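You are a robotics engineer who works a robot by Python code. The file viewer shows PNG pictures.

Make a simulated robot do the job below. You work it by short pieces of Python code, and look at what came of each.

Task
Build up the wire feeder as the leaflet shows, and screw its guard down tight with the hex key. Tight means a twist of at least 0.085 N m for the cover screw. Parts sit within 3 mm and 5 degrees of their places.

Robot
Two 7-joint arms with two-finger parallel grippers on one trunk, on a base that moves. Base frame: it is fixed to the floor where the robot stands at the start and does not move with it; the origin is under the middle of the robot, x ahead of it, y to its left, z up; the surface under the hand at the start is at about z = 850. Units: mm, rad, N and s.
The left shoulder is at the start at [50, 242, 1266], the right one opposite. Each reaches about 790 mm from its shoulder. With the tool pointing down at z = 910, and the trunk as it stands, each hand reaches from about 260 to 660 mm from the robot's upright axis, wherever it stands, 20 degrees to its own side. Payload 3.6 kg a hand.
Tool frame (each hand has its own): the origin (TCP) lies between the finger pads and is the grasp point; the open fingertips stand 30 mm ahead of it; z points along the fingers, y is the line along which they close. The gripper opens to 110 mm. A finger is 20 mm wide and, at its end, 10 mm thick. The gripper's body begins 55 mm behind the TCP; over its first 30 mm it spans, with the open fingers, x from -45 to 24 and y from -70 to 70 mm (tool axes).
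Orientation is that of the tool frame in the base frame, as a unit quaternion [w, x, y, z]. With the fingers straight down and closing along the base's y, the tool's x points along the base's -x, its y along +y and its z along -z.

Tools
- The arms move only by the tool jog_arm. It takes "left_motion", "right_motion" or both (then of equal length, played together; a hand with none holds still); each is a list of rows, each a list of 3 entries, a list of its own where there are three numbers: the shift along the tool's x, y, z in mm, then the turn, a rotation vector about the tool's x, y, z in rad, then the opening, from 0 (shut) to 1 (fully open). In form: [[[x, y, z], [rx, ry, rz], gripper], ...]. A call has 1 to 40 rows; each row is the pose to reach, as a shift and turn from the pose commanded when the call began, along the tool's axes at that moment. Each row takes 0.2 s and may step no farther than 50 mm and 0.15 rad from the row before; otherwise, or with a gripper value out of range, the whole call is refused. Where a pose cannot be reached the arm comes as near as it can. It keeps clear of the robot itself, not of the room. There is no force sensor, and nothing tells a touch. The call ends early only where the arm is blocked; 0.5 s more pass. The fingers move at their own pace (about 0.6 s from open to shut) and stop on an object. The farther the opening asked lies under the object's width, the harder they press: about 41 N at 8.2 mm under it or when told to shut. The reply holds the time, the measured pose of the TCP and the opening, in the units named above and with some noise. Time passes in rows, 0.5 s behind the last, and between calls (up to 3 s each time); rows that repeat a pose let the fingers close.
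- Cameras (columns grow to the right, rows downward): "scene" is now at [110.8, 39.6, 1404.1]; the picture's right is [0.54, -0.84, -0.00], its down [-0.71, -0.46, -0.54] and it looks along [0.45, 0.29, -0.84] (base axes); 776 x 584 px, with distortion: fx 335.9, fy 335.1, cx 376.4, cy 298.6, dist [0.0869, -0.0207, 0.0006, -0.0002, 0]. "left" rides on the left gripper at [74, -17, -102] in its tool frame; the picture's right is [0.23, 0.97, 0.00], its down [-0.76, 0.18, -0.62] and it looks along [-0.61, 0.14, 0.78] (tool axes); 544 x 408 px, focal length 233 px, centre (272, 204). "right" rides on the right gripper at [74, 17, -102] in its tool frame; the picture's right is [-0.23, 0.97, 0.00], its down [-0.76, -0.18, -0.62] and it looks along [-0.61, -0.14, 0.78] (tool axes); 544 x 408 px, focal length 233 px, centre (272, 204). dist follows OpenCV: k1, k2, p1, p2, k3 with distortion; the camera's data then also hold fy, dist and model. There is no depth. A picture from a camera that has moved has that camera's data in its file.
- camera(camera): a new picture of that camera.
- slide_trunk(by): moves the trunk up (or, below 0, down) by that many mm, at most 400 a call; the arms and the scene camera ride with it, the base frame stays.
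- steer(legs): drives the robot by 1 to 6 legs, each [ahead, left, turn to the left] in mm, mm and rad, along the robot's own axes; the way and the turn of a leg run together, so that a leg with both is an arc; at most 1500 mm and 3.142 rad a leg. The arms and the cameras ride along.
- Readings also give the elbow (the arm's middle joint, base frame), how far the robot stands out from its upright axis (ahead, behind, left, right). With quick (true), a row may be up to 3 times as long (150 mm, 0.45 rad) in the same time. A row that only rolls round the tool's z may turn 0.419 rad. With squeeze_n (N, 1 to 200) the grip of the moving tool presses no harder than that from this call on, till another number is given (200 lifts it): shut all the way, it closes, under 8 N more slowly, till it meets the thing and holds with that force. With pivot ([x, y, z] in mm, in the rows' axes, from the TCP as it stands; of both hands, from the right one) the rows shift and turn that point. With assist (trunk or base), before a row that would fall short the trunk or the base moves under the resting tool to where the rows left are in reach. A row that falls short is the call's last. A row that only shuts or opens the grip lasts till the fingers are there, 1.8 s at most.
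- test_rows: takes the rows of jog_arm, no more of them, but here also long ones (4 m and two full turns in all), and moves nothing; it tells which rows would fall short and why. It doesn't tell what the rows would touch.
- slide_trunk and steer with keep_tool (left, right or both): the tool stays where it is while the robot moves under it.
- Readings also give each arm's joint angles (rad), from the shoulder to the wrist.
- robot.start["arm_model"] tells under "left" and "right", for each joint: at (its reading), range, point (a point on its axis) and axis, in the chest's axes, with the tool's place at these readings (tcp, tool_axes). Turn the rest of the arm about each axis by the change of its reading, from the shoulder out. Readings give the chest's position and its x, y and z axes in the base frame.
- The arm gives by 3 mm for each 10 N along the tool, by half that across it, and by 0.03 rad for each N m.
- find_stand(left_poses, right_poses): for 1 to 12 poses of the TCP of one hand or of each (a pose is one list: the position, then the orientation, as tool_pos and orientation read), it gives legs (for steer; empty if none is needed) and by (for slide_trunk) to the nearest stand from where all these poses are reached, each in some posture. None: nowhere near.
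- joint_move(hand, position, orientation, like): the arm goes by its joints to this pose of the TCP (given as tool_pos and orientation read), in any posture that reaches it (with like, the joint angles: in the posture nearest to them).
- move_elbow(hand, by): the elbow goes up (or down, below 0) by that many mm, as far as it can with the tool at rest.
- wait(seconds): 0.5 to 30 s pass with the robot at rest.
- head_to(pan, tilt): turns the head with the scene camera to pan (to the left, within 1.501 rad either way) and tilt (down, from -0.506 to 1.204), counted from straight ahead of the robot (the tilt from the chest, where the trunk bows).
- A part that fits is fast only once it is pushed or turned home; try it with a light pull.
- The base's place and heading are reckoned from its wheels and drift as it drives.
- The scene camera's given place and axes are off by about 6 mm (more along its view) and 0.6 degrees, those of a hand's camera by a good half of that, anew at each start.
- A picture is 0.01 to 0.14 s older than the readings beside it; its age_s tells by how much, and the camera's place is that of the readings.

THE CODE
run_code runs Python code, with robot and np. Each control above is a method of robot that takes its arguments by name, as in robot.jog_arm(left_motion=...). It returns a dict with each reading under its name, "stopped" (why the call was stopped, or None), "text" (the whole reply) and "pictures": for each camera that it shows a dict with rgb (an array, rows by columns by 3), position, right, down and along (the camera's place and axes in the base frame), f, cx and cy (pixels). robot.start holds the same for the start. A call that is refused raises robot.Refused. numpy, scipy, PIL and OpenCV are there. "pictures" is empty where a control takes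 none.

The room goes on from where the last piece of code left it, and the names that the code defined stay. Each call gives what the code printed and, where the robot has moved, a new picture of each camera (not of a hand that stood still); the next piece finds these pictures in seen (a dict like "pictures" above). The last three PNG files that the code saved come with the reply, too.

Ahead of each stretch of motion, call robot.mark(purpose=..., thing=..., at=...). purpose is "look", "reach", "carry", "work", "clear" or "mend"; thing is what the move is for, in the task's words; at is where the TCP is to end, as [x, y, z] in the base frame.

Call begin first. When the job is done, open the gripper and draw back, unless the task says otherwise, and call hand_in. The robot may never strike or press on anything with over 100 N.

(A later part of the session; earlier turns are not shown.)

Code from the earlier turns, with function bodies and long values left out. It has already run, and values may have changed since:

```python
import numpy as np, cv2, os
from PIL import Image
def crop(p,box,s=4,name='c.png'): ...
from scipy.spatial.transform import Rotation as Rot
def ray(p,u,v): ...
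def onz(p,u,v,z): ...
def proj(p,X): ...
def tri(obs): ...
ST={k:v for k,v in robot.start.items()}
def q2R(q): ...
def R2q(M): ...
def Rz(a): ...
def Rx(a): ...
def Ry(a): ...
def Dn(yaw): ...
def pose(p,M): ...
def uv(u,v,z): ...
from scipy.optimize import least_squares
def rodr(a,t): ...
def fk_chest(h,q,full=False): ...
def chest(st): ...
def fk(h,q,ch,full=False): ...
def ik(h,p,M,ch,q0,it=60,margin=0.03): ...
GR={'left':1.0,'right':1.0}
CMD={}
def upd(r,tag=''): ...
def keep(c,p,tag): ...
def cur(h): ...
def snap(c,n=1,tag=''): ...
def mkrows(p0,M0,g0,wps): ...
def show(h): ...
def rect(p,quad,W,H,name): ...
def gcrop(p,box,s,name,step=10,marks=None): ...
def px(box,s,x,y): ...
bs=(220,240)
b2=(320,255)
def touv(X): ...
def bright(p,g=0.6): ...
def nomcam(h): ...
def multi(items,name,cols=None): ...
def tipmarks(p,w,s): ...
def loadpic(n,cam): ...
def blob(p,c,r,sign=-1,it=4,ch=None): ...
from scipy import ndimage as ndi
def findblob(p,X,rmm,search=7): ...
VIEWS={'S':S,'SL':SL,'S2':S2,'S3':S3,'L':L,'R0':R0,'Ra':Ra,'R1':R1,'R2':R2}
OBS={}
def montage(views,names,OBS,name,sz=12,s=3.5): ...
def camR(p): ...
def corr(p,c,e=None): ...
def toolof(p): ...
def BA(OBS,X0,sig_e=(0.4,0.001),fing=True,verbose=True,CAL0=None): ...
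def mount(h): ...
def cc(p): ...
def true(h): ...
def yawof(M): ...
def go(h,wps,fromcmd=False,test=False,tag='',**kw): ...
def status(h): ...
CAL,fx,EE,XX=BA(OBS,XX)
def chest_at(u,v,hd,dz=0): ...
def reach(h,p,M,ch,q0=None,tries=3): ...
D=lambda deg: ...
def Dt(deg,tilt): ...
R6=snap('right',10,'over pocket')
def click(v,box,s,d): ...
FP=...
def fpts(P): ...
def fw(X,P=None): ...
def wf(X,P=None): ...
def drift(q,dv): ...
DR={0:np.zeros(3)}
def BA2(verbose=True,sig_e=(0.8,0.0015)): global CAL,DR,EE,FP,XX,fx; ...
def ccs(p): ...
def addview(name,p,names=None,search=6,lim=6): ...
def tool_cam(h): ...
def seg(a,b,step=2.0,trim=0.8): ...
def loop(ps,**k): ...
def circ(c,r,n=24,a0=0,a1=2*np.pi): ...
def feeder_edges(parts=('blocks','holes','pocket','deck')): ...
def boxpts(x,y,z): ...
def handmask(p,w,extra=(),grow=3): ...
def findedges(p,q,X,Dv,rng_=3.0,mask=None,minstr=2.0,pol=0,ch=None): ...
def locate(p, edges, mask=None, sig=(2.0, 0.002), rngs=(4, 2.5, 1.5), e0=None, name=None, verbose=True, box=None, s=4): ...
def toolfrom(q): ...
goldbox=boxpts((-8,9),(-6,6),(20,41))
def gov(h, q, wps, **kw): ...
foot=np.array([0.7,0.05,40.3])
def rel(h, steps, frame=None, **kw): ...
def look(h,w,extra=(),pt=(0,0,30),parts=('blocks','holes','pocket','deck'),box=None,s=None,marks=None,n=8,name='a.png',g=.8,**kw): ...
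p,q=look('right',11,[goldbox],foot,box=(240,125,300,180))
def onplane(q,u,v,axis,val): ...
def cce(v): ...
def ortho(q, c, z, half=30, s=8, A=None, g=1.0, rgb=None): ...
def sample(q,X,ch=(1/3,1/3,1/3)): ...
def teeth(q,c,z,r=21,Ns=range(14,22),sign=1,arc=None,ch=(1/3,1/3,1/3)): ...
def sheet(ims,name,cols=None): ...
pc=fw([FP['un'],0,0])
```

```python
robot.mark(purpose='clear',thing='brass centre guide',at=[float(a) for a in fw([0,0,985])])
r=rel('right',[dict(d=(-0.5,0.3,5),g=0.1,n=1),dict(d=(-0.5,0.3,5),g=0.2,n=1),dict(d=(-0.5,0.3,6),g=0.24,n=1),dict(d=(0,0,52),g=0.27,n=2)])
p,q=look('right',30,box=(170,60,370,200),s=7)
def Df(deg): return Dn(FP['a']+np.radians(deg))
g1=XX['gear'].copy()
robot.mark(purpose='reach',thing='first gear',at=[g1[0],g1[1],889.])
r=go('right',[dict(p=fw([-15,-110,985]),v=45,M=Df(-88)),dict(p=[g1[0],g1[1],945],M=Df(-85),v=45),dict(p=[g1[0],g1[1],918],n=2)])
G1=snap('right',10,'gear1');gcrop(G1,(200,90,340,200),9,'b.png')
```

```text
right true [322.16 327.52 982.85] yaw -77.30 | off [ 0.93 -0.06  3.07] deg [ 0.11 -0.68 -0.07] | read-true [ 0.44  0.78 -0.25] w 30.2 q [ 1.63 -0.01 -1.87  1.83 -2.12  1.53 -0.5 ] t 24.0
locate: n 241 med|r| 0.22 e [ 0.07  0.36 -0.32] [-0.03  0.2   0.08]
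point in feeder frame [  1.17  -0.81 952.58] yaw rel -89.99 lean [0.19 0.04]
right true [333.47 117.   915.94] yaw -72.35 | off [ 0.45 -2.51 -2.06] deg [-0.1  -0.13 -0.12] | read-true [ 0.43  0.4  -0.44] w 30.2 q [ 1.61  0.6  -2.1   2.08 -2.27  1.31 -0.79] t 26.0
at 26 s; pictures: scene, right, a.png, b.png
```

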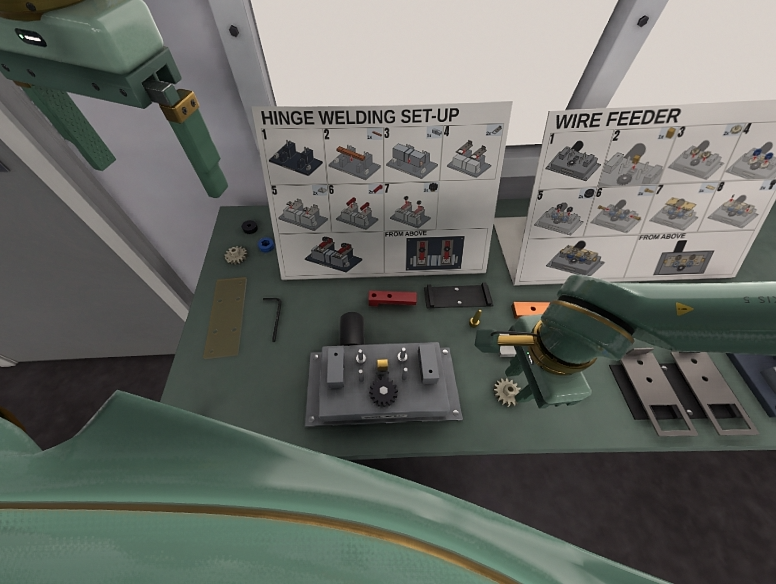

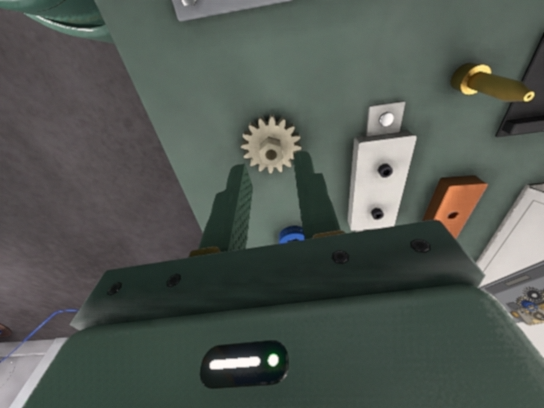

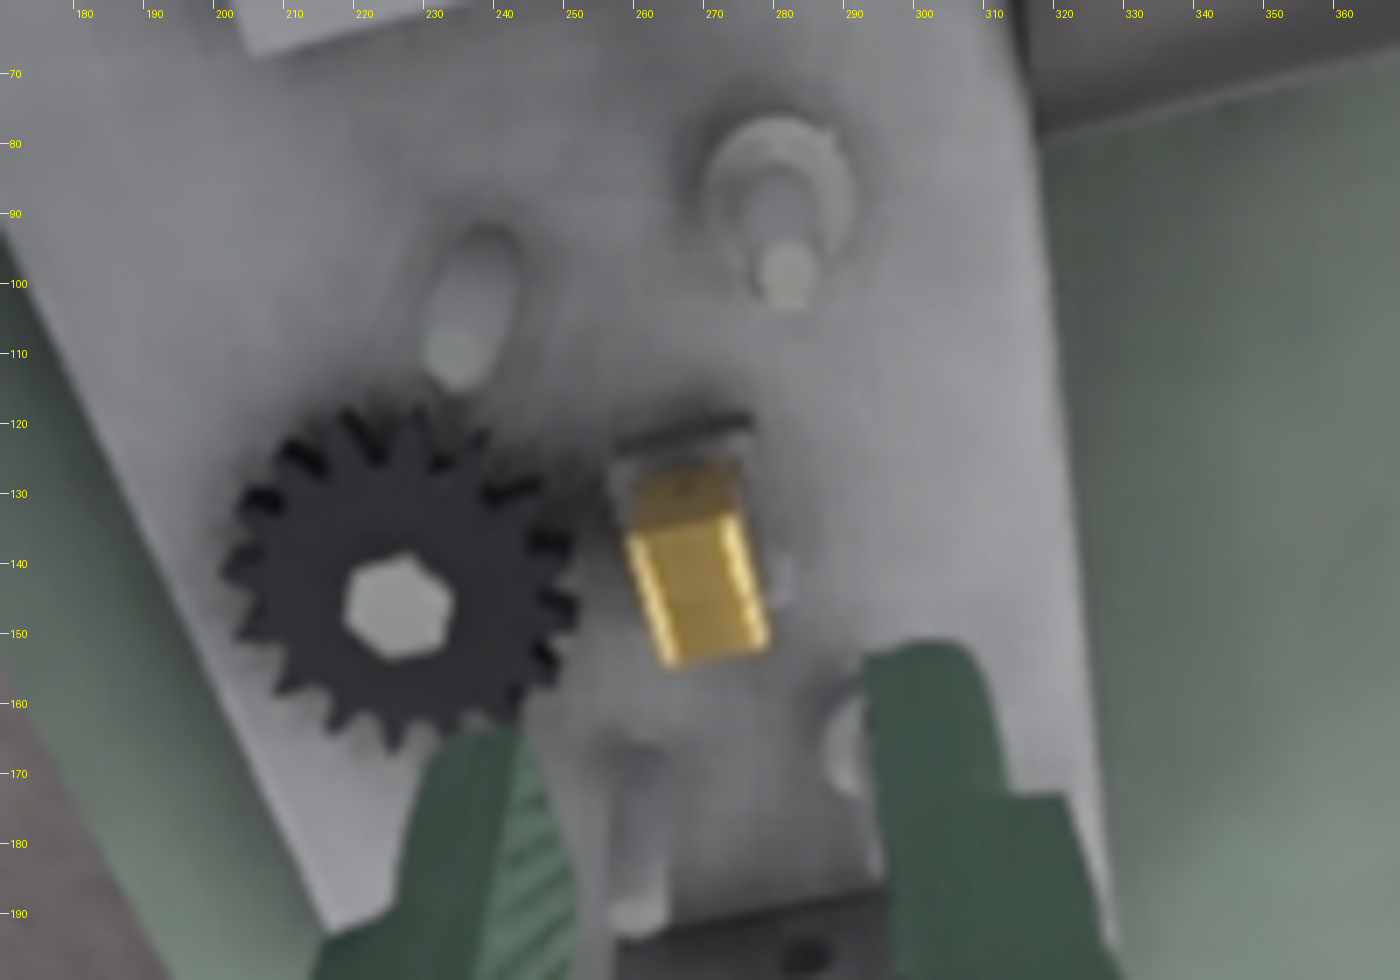

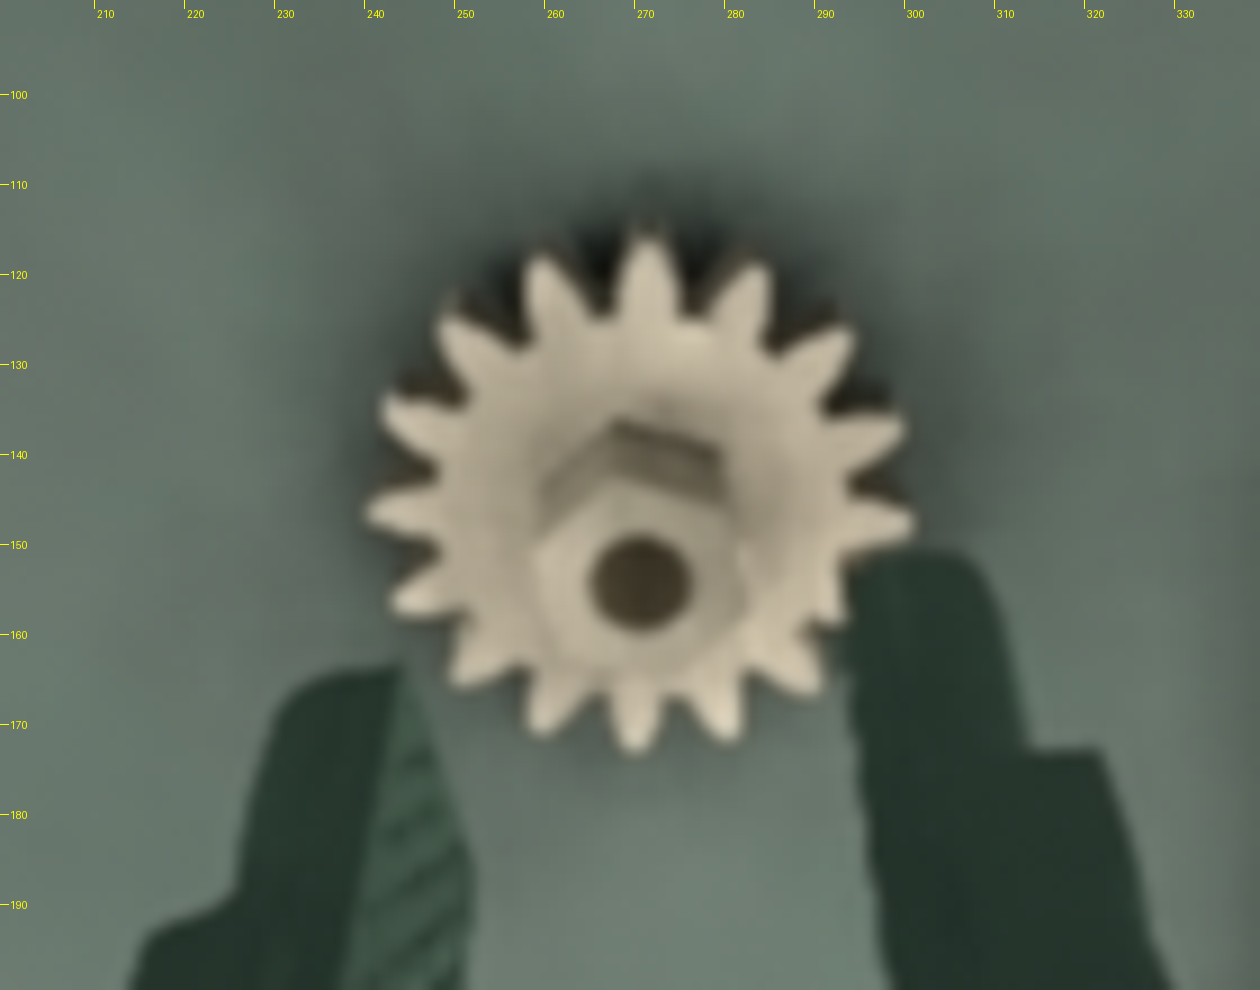

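```python
addview('G1',G1,['gear','cu1']);print([k for k in OBS if k[0]=='G1'])
for n in ['g0','g1','g2','g3']: pass
BA2(False);print(EE['G1'],XX['gear'],CAL['right'])
TC=tool_cam('right')
qg=cce('G1');c=XX['gear']
def fitcircle(q,c,r,z,mask=None,rng_=2.5,n=40,fixr=False,pol=0,ch=None,arc=None,minstr=2.0):
    c=np.array([c[0],c[1],z],float)
    for it in range(3):
        E=circ(c,r,n) if arc is None else circ(c,r,n,*arc);X=np.array([a for a,b in E]);Dv=np.array([b for a,b in E]);f=findedges(q,q,X,Dv,rng_ if it==0 else 1.5,mask,pol=pol,ch=ch,minstr=minstr)
        Pp=np.array([onz(q,*a[1],z) for a in f])
        so=least_squares(lambda x:np.hypot(Pp[:,0]-x[0],Pp[:,1]-x[1])-(r if fixr else x[2]),[c[0],c[1],r],loss='cauchy',f_scale=.2)
        c[:2]=so.x[:2];r=r if fixr else so.x[2]
    return c,r,len(f),float(np.median(np.abs(so.fun)))
print(fitcircle(qg,c,4.3,c[2]))
tips=[(647,237),(762,263),(852,329),(905,427),(915,523),(543,254),(441,320),(384,403),(364,513),(392,608),(453,685),(535,736),(635,756),(737,741),(818,695)]
for z in (854,856,858):
    Pp=np.array([onz(qg,*px((200,90),9,*a),z) for a in tips]);so=least_squares(lambda x:np.hypot(Pp[:,0]-x[0],Pp[:,1]-x[1])-x[2],[c[0],c[1],22]);print(z,so.x-[c[0],c[1],0])
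print(teeth(qg,c,856.5,Ns=[16],r=20.5))
sheet([ortho(qg,c,868.2,25,14),ortho(qg,c,856.5,25,14)],'a.png')
gcrop(bright(G1,.7),(340,50,544,235),7,'b.png')
```

```text
[('G1', 'gear'), ('G1', 'cu1')]
[ 0.01 -0.07 -0.3   0.    0.    0.  ] [333.02 119.6  868.18] [ 0.58 -0.73 -3.42 -0.    0.   -0.  ]
(array([332.87, 119.46, 868.18]), np.float64(4.018702744407314), 40, 0.020546754721934013)
854 [-0.1  -1.11 23.33]
856 [-0.16 -0.18 23.05]
858 [-0.23  0.75 22.77]
{16: (np.float64(30.5), np.float64(-9.83))}
at 26 s; pictures: a.png, b.png
```

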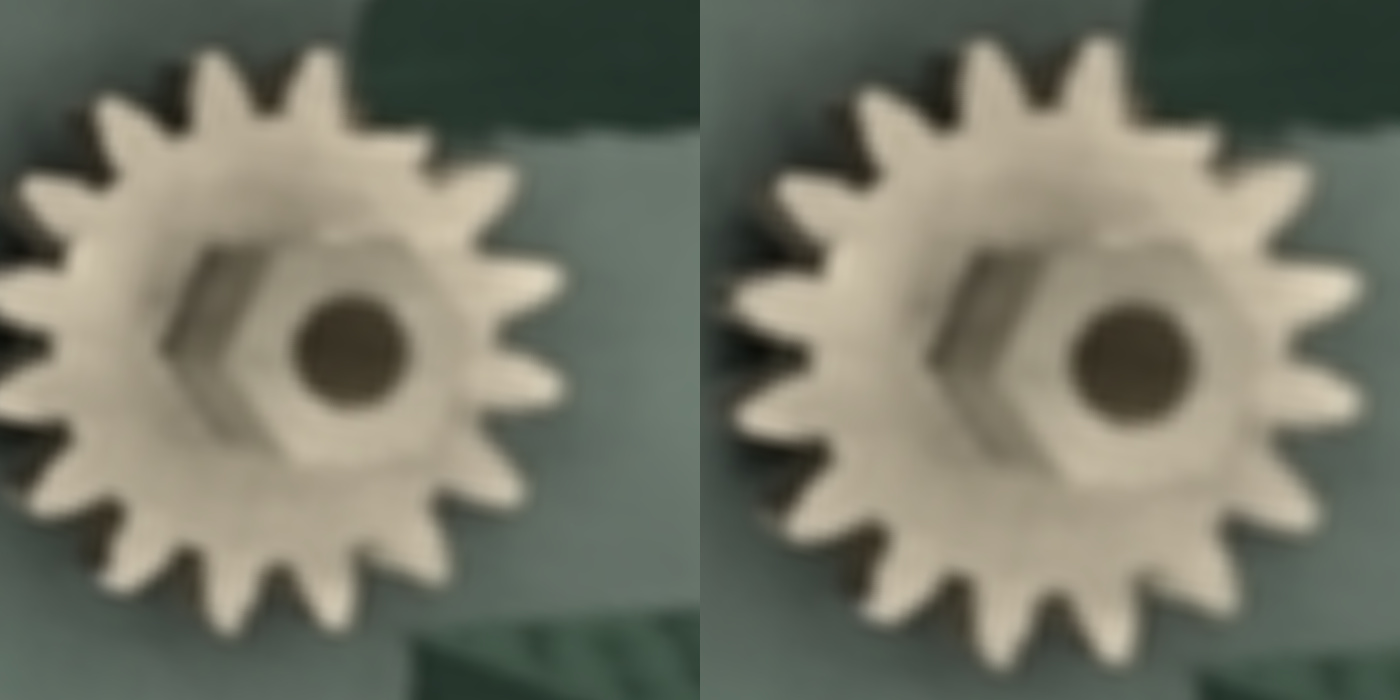

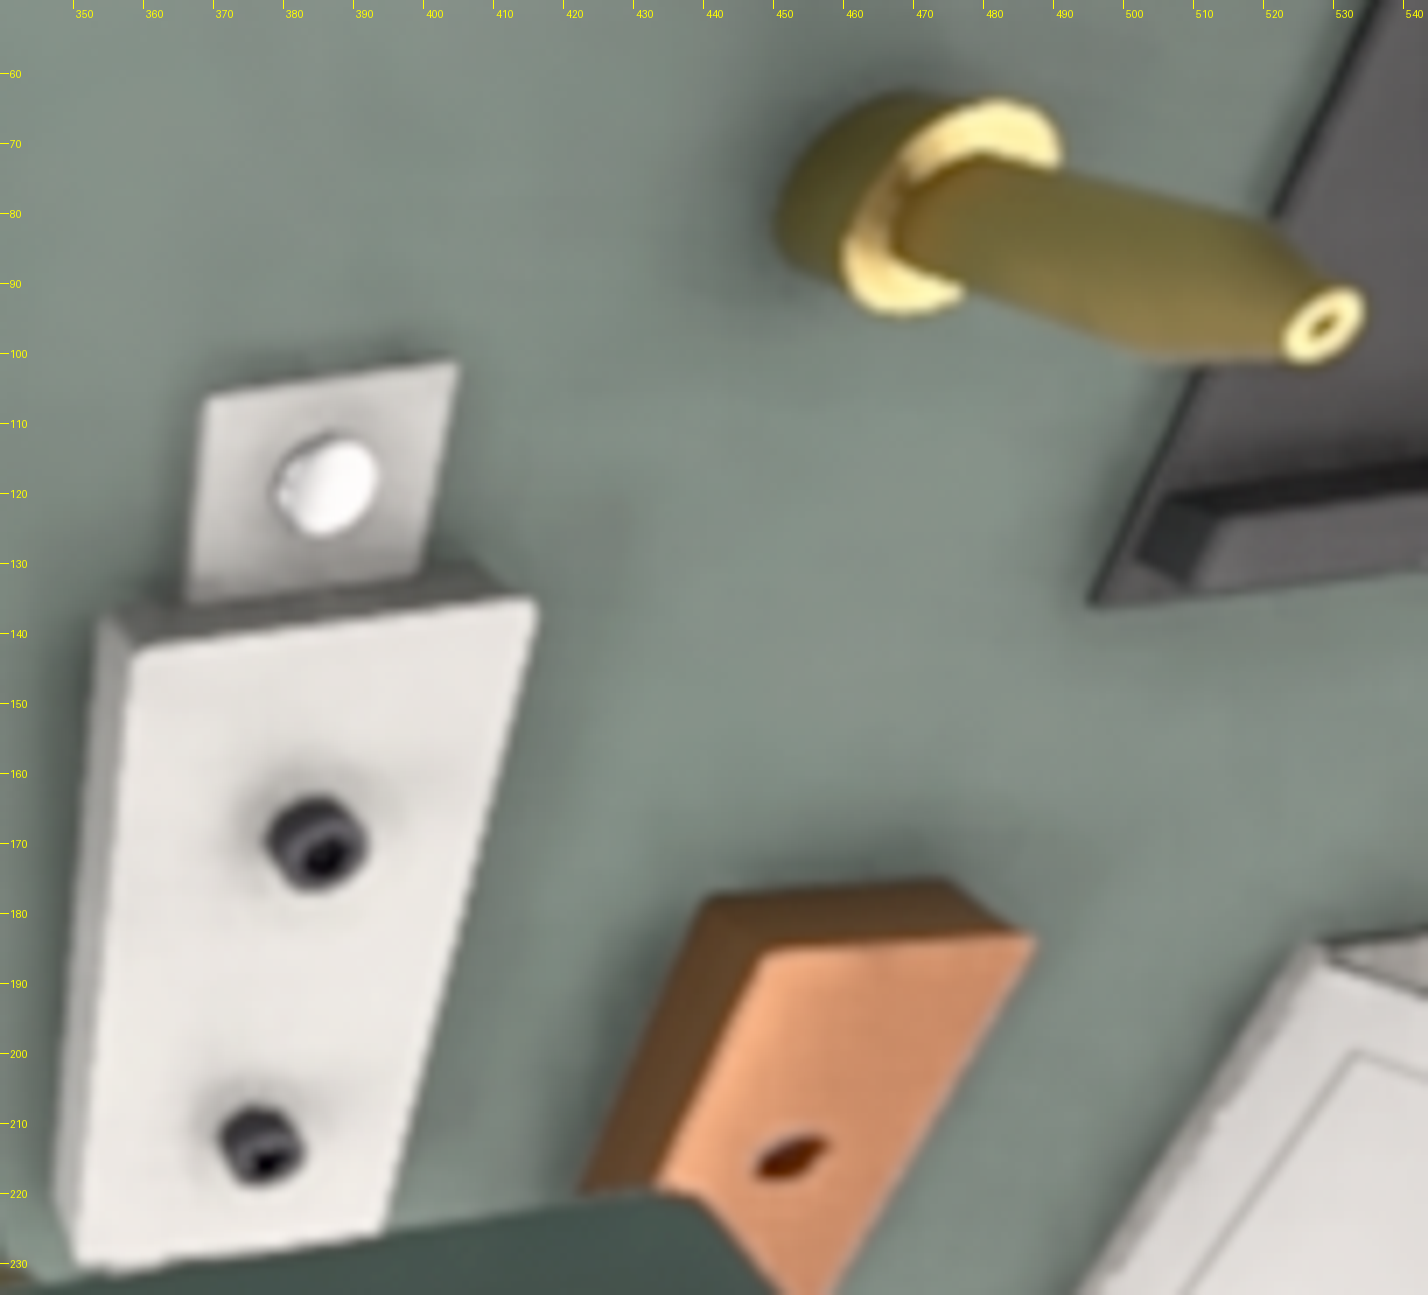

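```python
c,_,_,_=fitcircle(qg,XX['gear'],4.0,868.2)
r=gov('right',qg,[dict(p=[c[0],c[1],900],M=Df(-85),g=0.24,n=1),dict(p=[c[0],c[1],889],n=2)])
G2=snap('right',8,'gear1');t,M=toolof(G2);q=cc(G2)
cb=fitcircle(q,c,4.0,868.2,rng_=4);print(cb,M.T@(cb[0]-t))
gcrop(G2,(200,110,340,220),9,'b.png')
```

```text
right true [330.45 121.75 887.4 ] yaw -71.91 | off [-2.41  2.27 -1.6 ] deg [-0.15 -0.02  0.33] | read-true [ 0.45  0.35 -0.  ] w 26.0 q [ 1.54  0.57 -2.12  2.03 -2.32  1.27 -0.77] t 27.0
(array([332.39, 120.17, 868.2 ]), np.float64(4.058615860946956), 40, 0.01816301456342284) [-2.05  1.37 19.21]
at 27 s; pictures: scene, right, b.png
```

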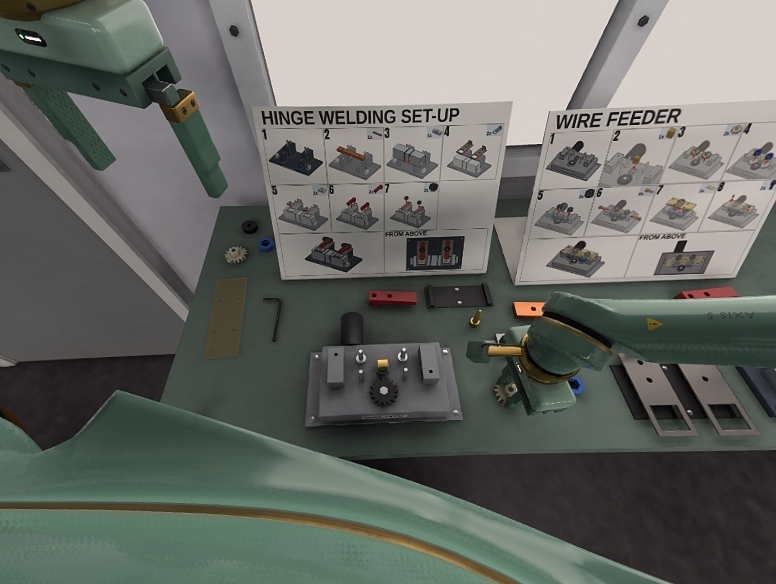

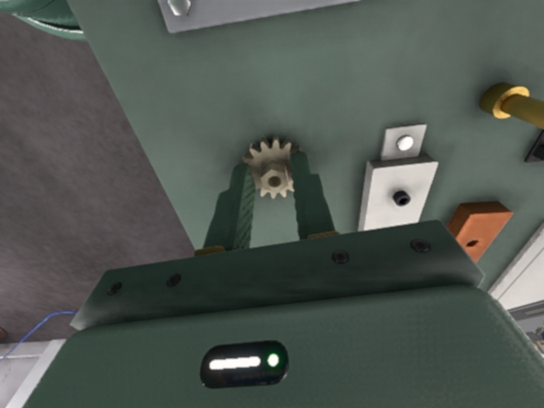

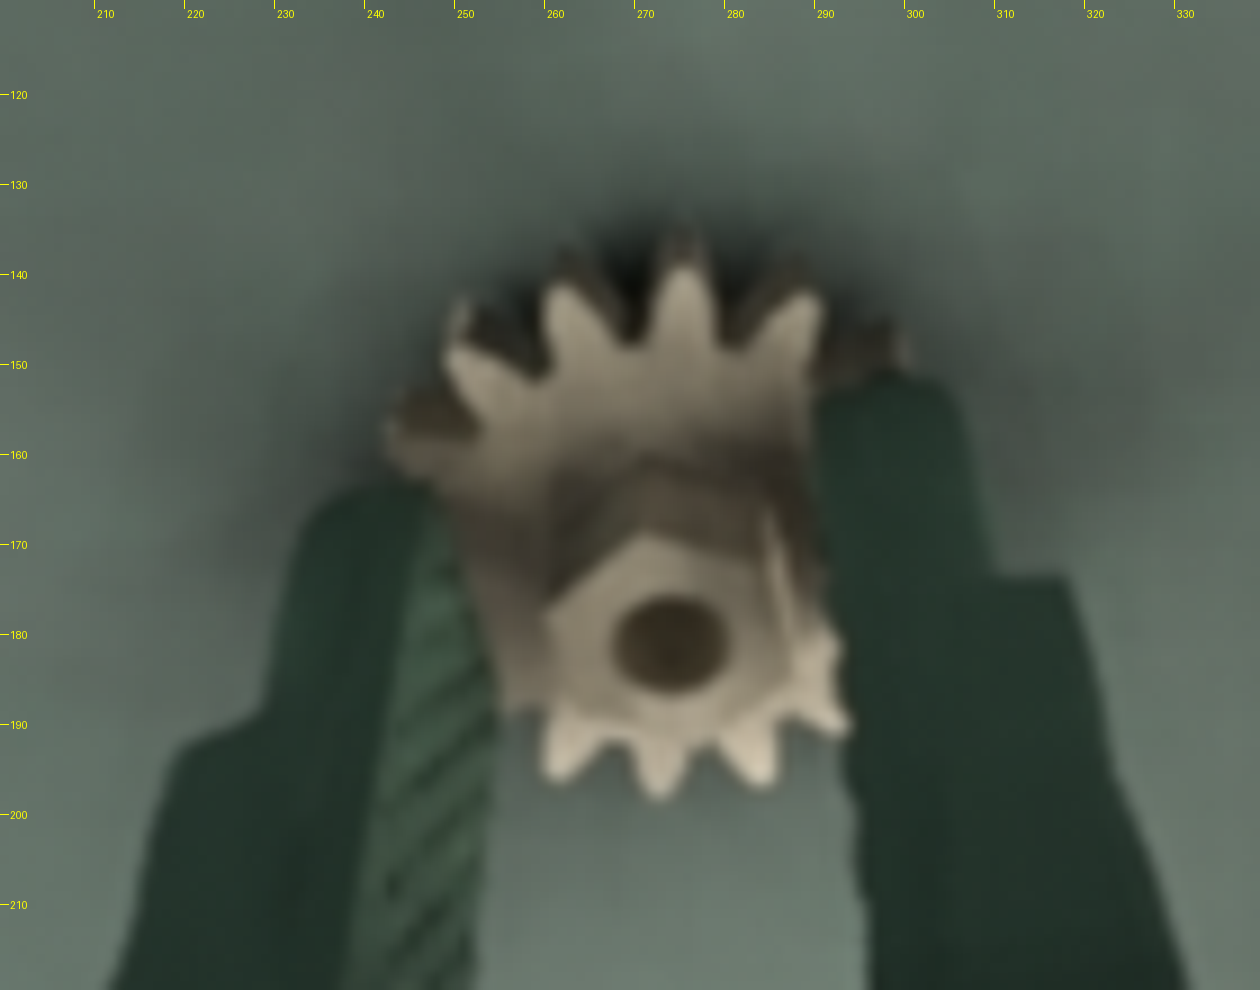

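```python
ABS={};HIST=[]
def go(h,wps,fromcmd=False,test=False,tag='',**kw):
    p0,M0=CMD[h] if fromcmd else true(h)
    rows,(p,M,g)=mkrows(p0,M0,GR[h],wps)
    if test:
        r=robot.test_rows(**{h+'_motion':rows});print(len(rows),'rows:',r['text']);return r
    if h not in ABS: ABS[h]=true(h)
    r=robot.jog_arm(**{h+'_motion':rows},**kw);upd(r,tag);CMD[h]=(p,M);GR[h]=g
    a,A=ABS[h];ABS[h]=(a+A@rows[-1][0],A@Rot.from_rotvec(rows[-1][1]).as_matrix())
    t,Mt=status(h);res=t-ABS[h][0];print('     abs residual',res,np.degrees(Rot.from_matrix(Mt@ABS[h][1].T).as_rotvec()))
    HIST.append(dict(h=h,abs=ABS[h],true=(t,Mt),read=cur(h),q=np.array(ST[h+'_joint angles']),ch=chest(ST),step=np.linalg.norm(rows[-1][0]),t=ST['clock']))
    return r
t,M=true('right');ABS['right']=(t+[1.0,-1.0,0.8],M)
CMD['right']=(t,M)
r=go('right',[dict(p=t+M@[-1,0.8,-0.6],g=0.18,n=1),dict(g=0.0,n=1)],fromcmd=True,squeeze_n=20)
G3=snap('right',10,'gear1 gripped');t,M=toolof(G3);q=cc(G3)
cb=fitcircle(q,c,4.0,868.2,rng_=4);print(cb,M.T@(cb[0]-t),teeth(q,cb[0],856.3,Ns=[16],r=20.5,arc=(95,35)),teeth(q,cb[0],856.3,Ns=[16],r=20.5,arc=(-85,30)),yawof(M)-np.degrees(FP['a']))
gcrop(G3,(200,110,340,220),9,'b.png')
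```

```text
right true [332.23 120.53 889.8 ] yaw -71.98 | off [ 0.71 -0.51  1.8 ] deg [-0.    0.02 -0.07] | read-true [-0.03 -0.13 -0.6 ] w 15.5 q [ 1.54  0.57 -2.12  2.02 -2.31  1.27 -0.78] t 27.9
     abs residual [-0.29  0.49  1.  ] [-0.    0.02 -0.07]
(array([332.53, 118.46, 868.2 ]), np.float64(4.082530925030864), 40, 0.04036322707325857) [-2.01 -0.34 21.61] {16: (np.float64(28.5), np.float64(-9.89))} {16: (np.float64(18.8), np.float64(-9.51))} -84.7373054702631
at 28 s; pictures: scene, right, b.png
```

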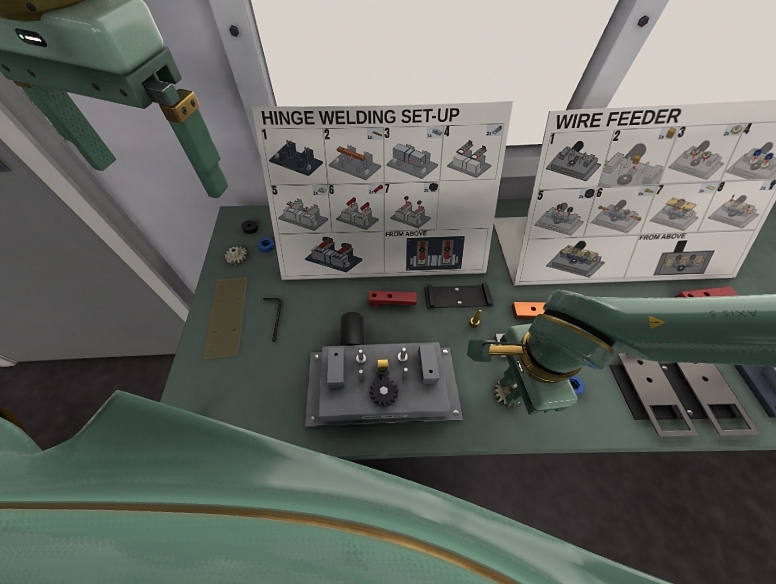

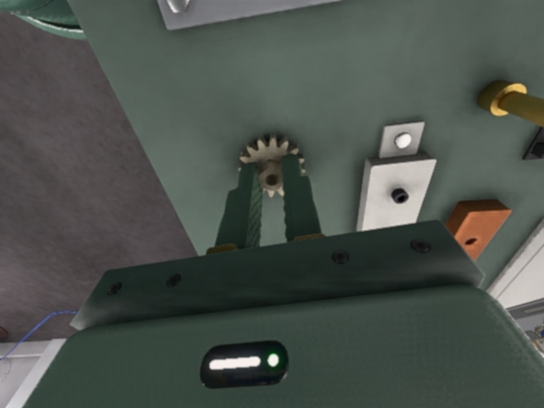

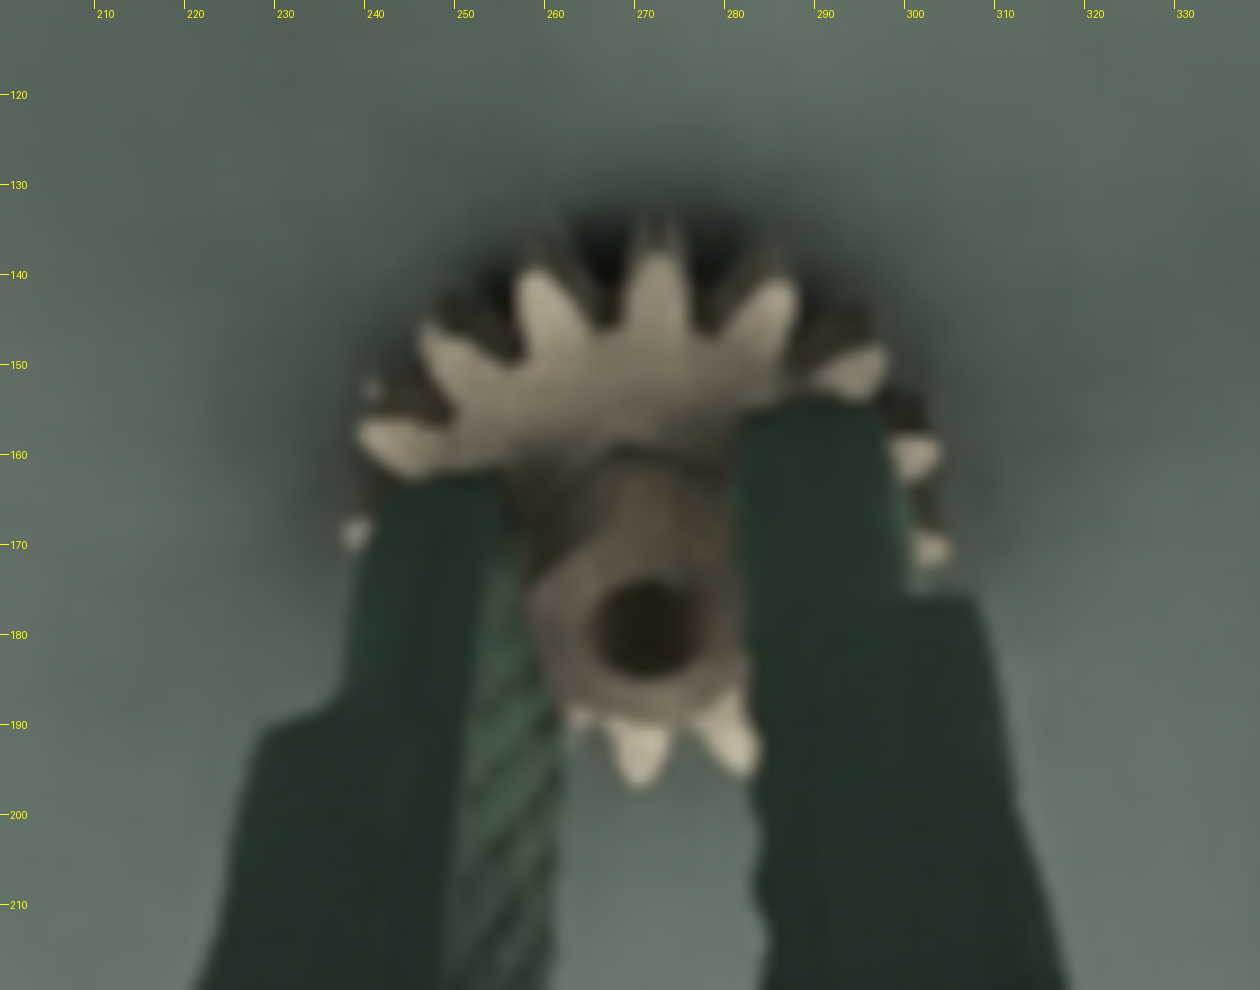

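```python
def relocate(qa,pb,zfun,maskA,maskB,sig=(2,0.002),verbose=True,name=None,maxn=80,win=15):
    # pose of picture pb from corners tracked from the located picture qa; zfun(X at z=856)-> height or None
    ga=cv2.cvtColor(qa['rgb'],cv2.COLOR_RGB2GRAY);pts=cv2.goodFeaturesToTrack(cv2.GaussianBlur(ga,(0,0),1),maxn,0.01,6,mask=(~maskA).astype(np.uint8),blockSize=5)[:,0]
    base=ccs(pb);X=[];U=[];gb=cv2.cvtColor(pb['rgb'],cv2.COLOR_RGB2GRAY).astype(np.float32);gaf=ga.astype(np.float32)
    for u,v in pts:
        z=zfun(qa,u,v)
        if z is None: continue
        P_=onz(qa,u,v,z);c=proj(base,P_)[0]
        if not(win<c[0]<544-win and win<c[1]<408-win) or maskB[int(c[1]),int(c[0])]: continue
        hw=7;yy,xx=np.mgrid[-hw:hw+1,-hw:hw+1];o=base['position'];dv=base['along']+((c[0]+xx.ravel()-272)/233)[:,None]*base['right']+((c[1]+yy.ravel()-204)/233)[:,None]*base['down']
        Q=proj(qa,o+dv*((z-o[2])/dv[:,2])[:,None]);T_=ndi.map_coordinates(gaf,[Q[:,1],Q[:,0]],order=3).reshape(xx.shape).astype(np.float32)
        W_=cv2.getRectSubPix(gb,(2*hw+13,2*hw+13),(float(c[0]),float(c[1])));sc=cv2.matchTemplate(W_,T_,cv2.TM_CCOEFF_NORMED);i,j=np.unravel_index(sc.argmax(),sc.shape)
        if sc.max()<0.93 or not(0<i<12 and 0<j<12): continue
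        f=lambda d:(lambda w:((w-w.mean())/w.std()-(T_.ravel()-T_.mean())/T_.std()))(ndi.map_coordinates(gb[int(c[1])-win:int(c[1])+win+1,int(c[0])-win:int(c[0])+win+1],[c[1]%1+win+d[1]+yy.ravel(),c[0]%1+win+d[0]+xx.ravel()],order=3,mode='nearest').astype(float))
        dd=least_squares(f,[j-6.+1e-3,i-6.+1e-3],diff_step=None,method='lm',x_scale=1,jac=lambda d:np.array([(f(d+[.05,0])-f(d-[.05,0]))/.1,(f(d+[0,.05])-f(d-[0,.05]))/.1]).T).x
        X.append(P_);U.append(c+dd)
    X=np.array(X);U=np.array(U);mk=lambda e:corr(base,np.zeros(6),e)
    so=least_squares(lambda e:np.r_[((proj(mk(e),X)-U)/0.3).ravel(),e/np.r_[[sig[0]]*3,[sig[1]]*3]],np.zeros(6),loss='cauchy',x_scale=[1,1,1,.005,.005,.005]);q=mk(so.x);q['e']=so.x
    if verbose: print('relocate n',len(X),'med %.2f'%np.median(np.linalg.norm(proj(q,X)-U,axis=1)),so.x[:3],np.degrees(so.x[3:]))
    if name: gcrop(pb,(0,0,544,260),2.8,name,step=20,marks=U)
    return q
def zfun_bench(q,u,v):
    P_=touv(onz(q,u,v,858))
    if 410<P_[0]<460 and -55<P_[1]<36: return 861.
    if 418<P_[0]<452 and (36<=P_[1]<65 or -80<P_[1]<=-55): return 854.
    if 480<P_[0]<525 and -195<P_[1]<-10: return 861.
    if 295<P_[0]<445 and 115<P_[1]<150: return 855.
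    return None
gearbox=boxpts((-27,25),(-25,25),(20,42))
q3=relocate(qg,G3,zfun_bench,handmask(G1,30,[boxpts((-27,27),(-27,27),(45,70))]),handmask(G3,15.5,[gearbox]),name='a.png')
t,M=toolfrom(q3);cb=fitcircle(q3,c,4.0,868.2,rng_=4);print(cb,M.T@(cb[0]-t))
```

```text
relocate n 24 med 0.37 [ 0.14 -0.4  -1.08] [0.06 0.04 0.09]
(array([332.64, 118.95, 868.2 ]), np.float64(4.042558059731011), 40, 0.039988272876781306) [-1.28 -0.17 20.44]
at 28 s; pictures: a.png
```

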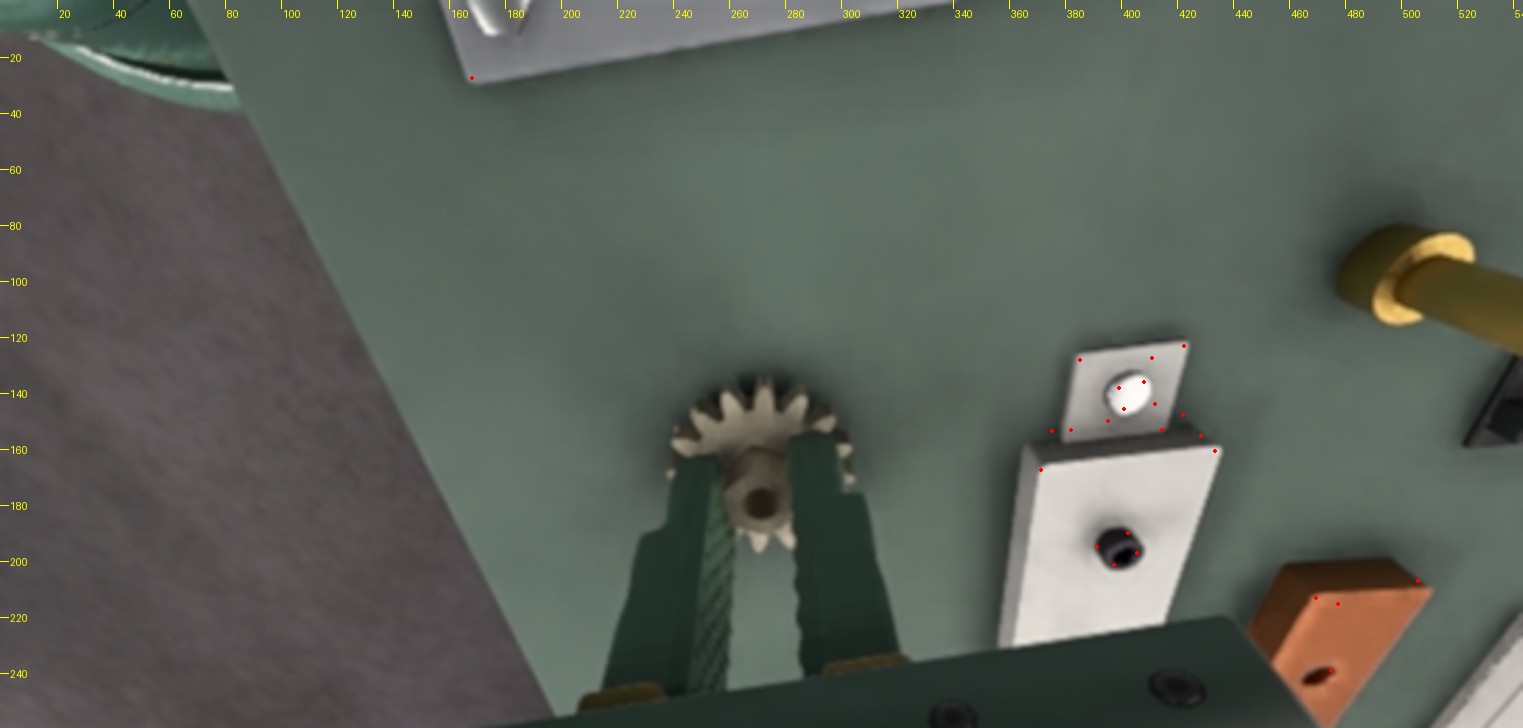

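```python
gfoot=np.array([-1.3,-0.15,38.4]);Mg=Df(-87.85)
pin=lambda s,f:np.array([f*FP['up'],s*FP['vp'],FP['zp']])
robot.mark(purpose='carry',thing='first gear',at=[float(a) for a in fw(pin(-1,-1)*[1,1,0]+[0,0,926])])
tgt=fw(pin(-1,-1)+[0,0,5])-Mg@gfoot
t,M=toolfrom(q3)
r=gov('right',q3,[dict(p=t+[0,0,20],n=1),dict(p=fw([-25,-170,962]),v=40),dict(p=fw([-20,-110,978]),M=Mg,v=40),dict(p=tgt+[0,0,6],v=35),dict(p=tgt,n=2)])
p,q=look('right',15.5,[gearbox],gfoot,box=(170,60,370,230),s=7);G4,qG4=p,q
```

```text
right true [313.55 294.19 970.47] yaw -75.29 | off [1.55 1.22 2.38] deg [-0.21  0.12 -0.19] | read-true [ 0.15  0.51 -1.27] w 15.4 q [ 1.61  0.08 -1.9   1.93 -2.17  1.51 -0.52] t 30.4
     abs residual [1.46 1.33 2.41] [-0.15  0.18 -0.17]
locate: n 137 med|r| 0.16 e [ 2.49  0.52 -1.21] [0.   0.83 0.05]
point in feeder frame [-14.2  -32.82 930.86] yaw rel -87.99 lean [-0.98  0.01]
at 30 s; pictures: scene, right, a.png
```

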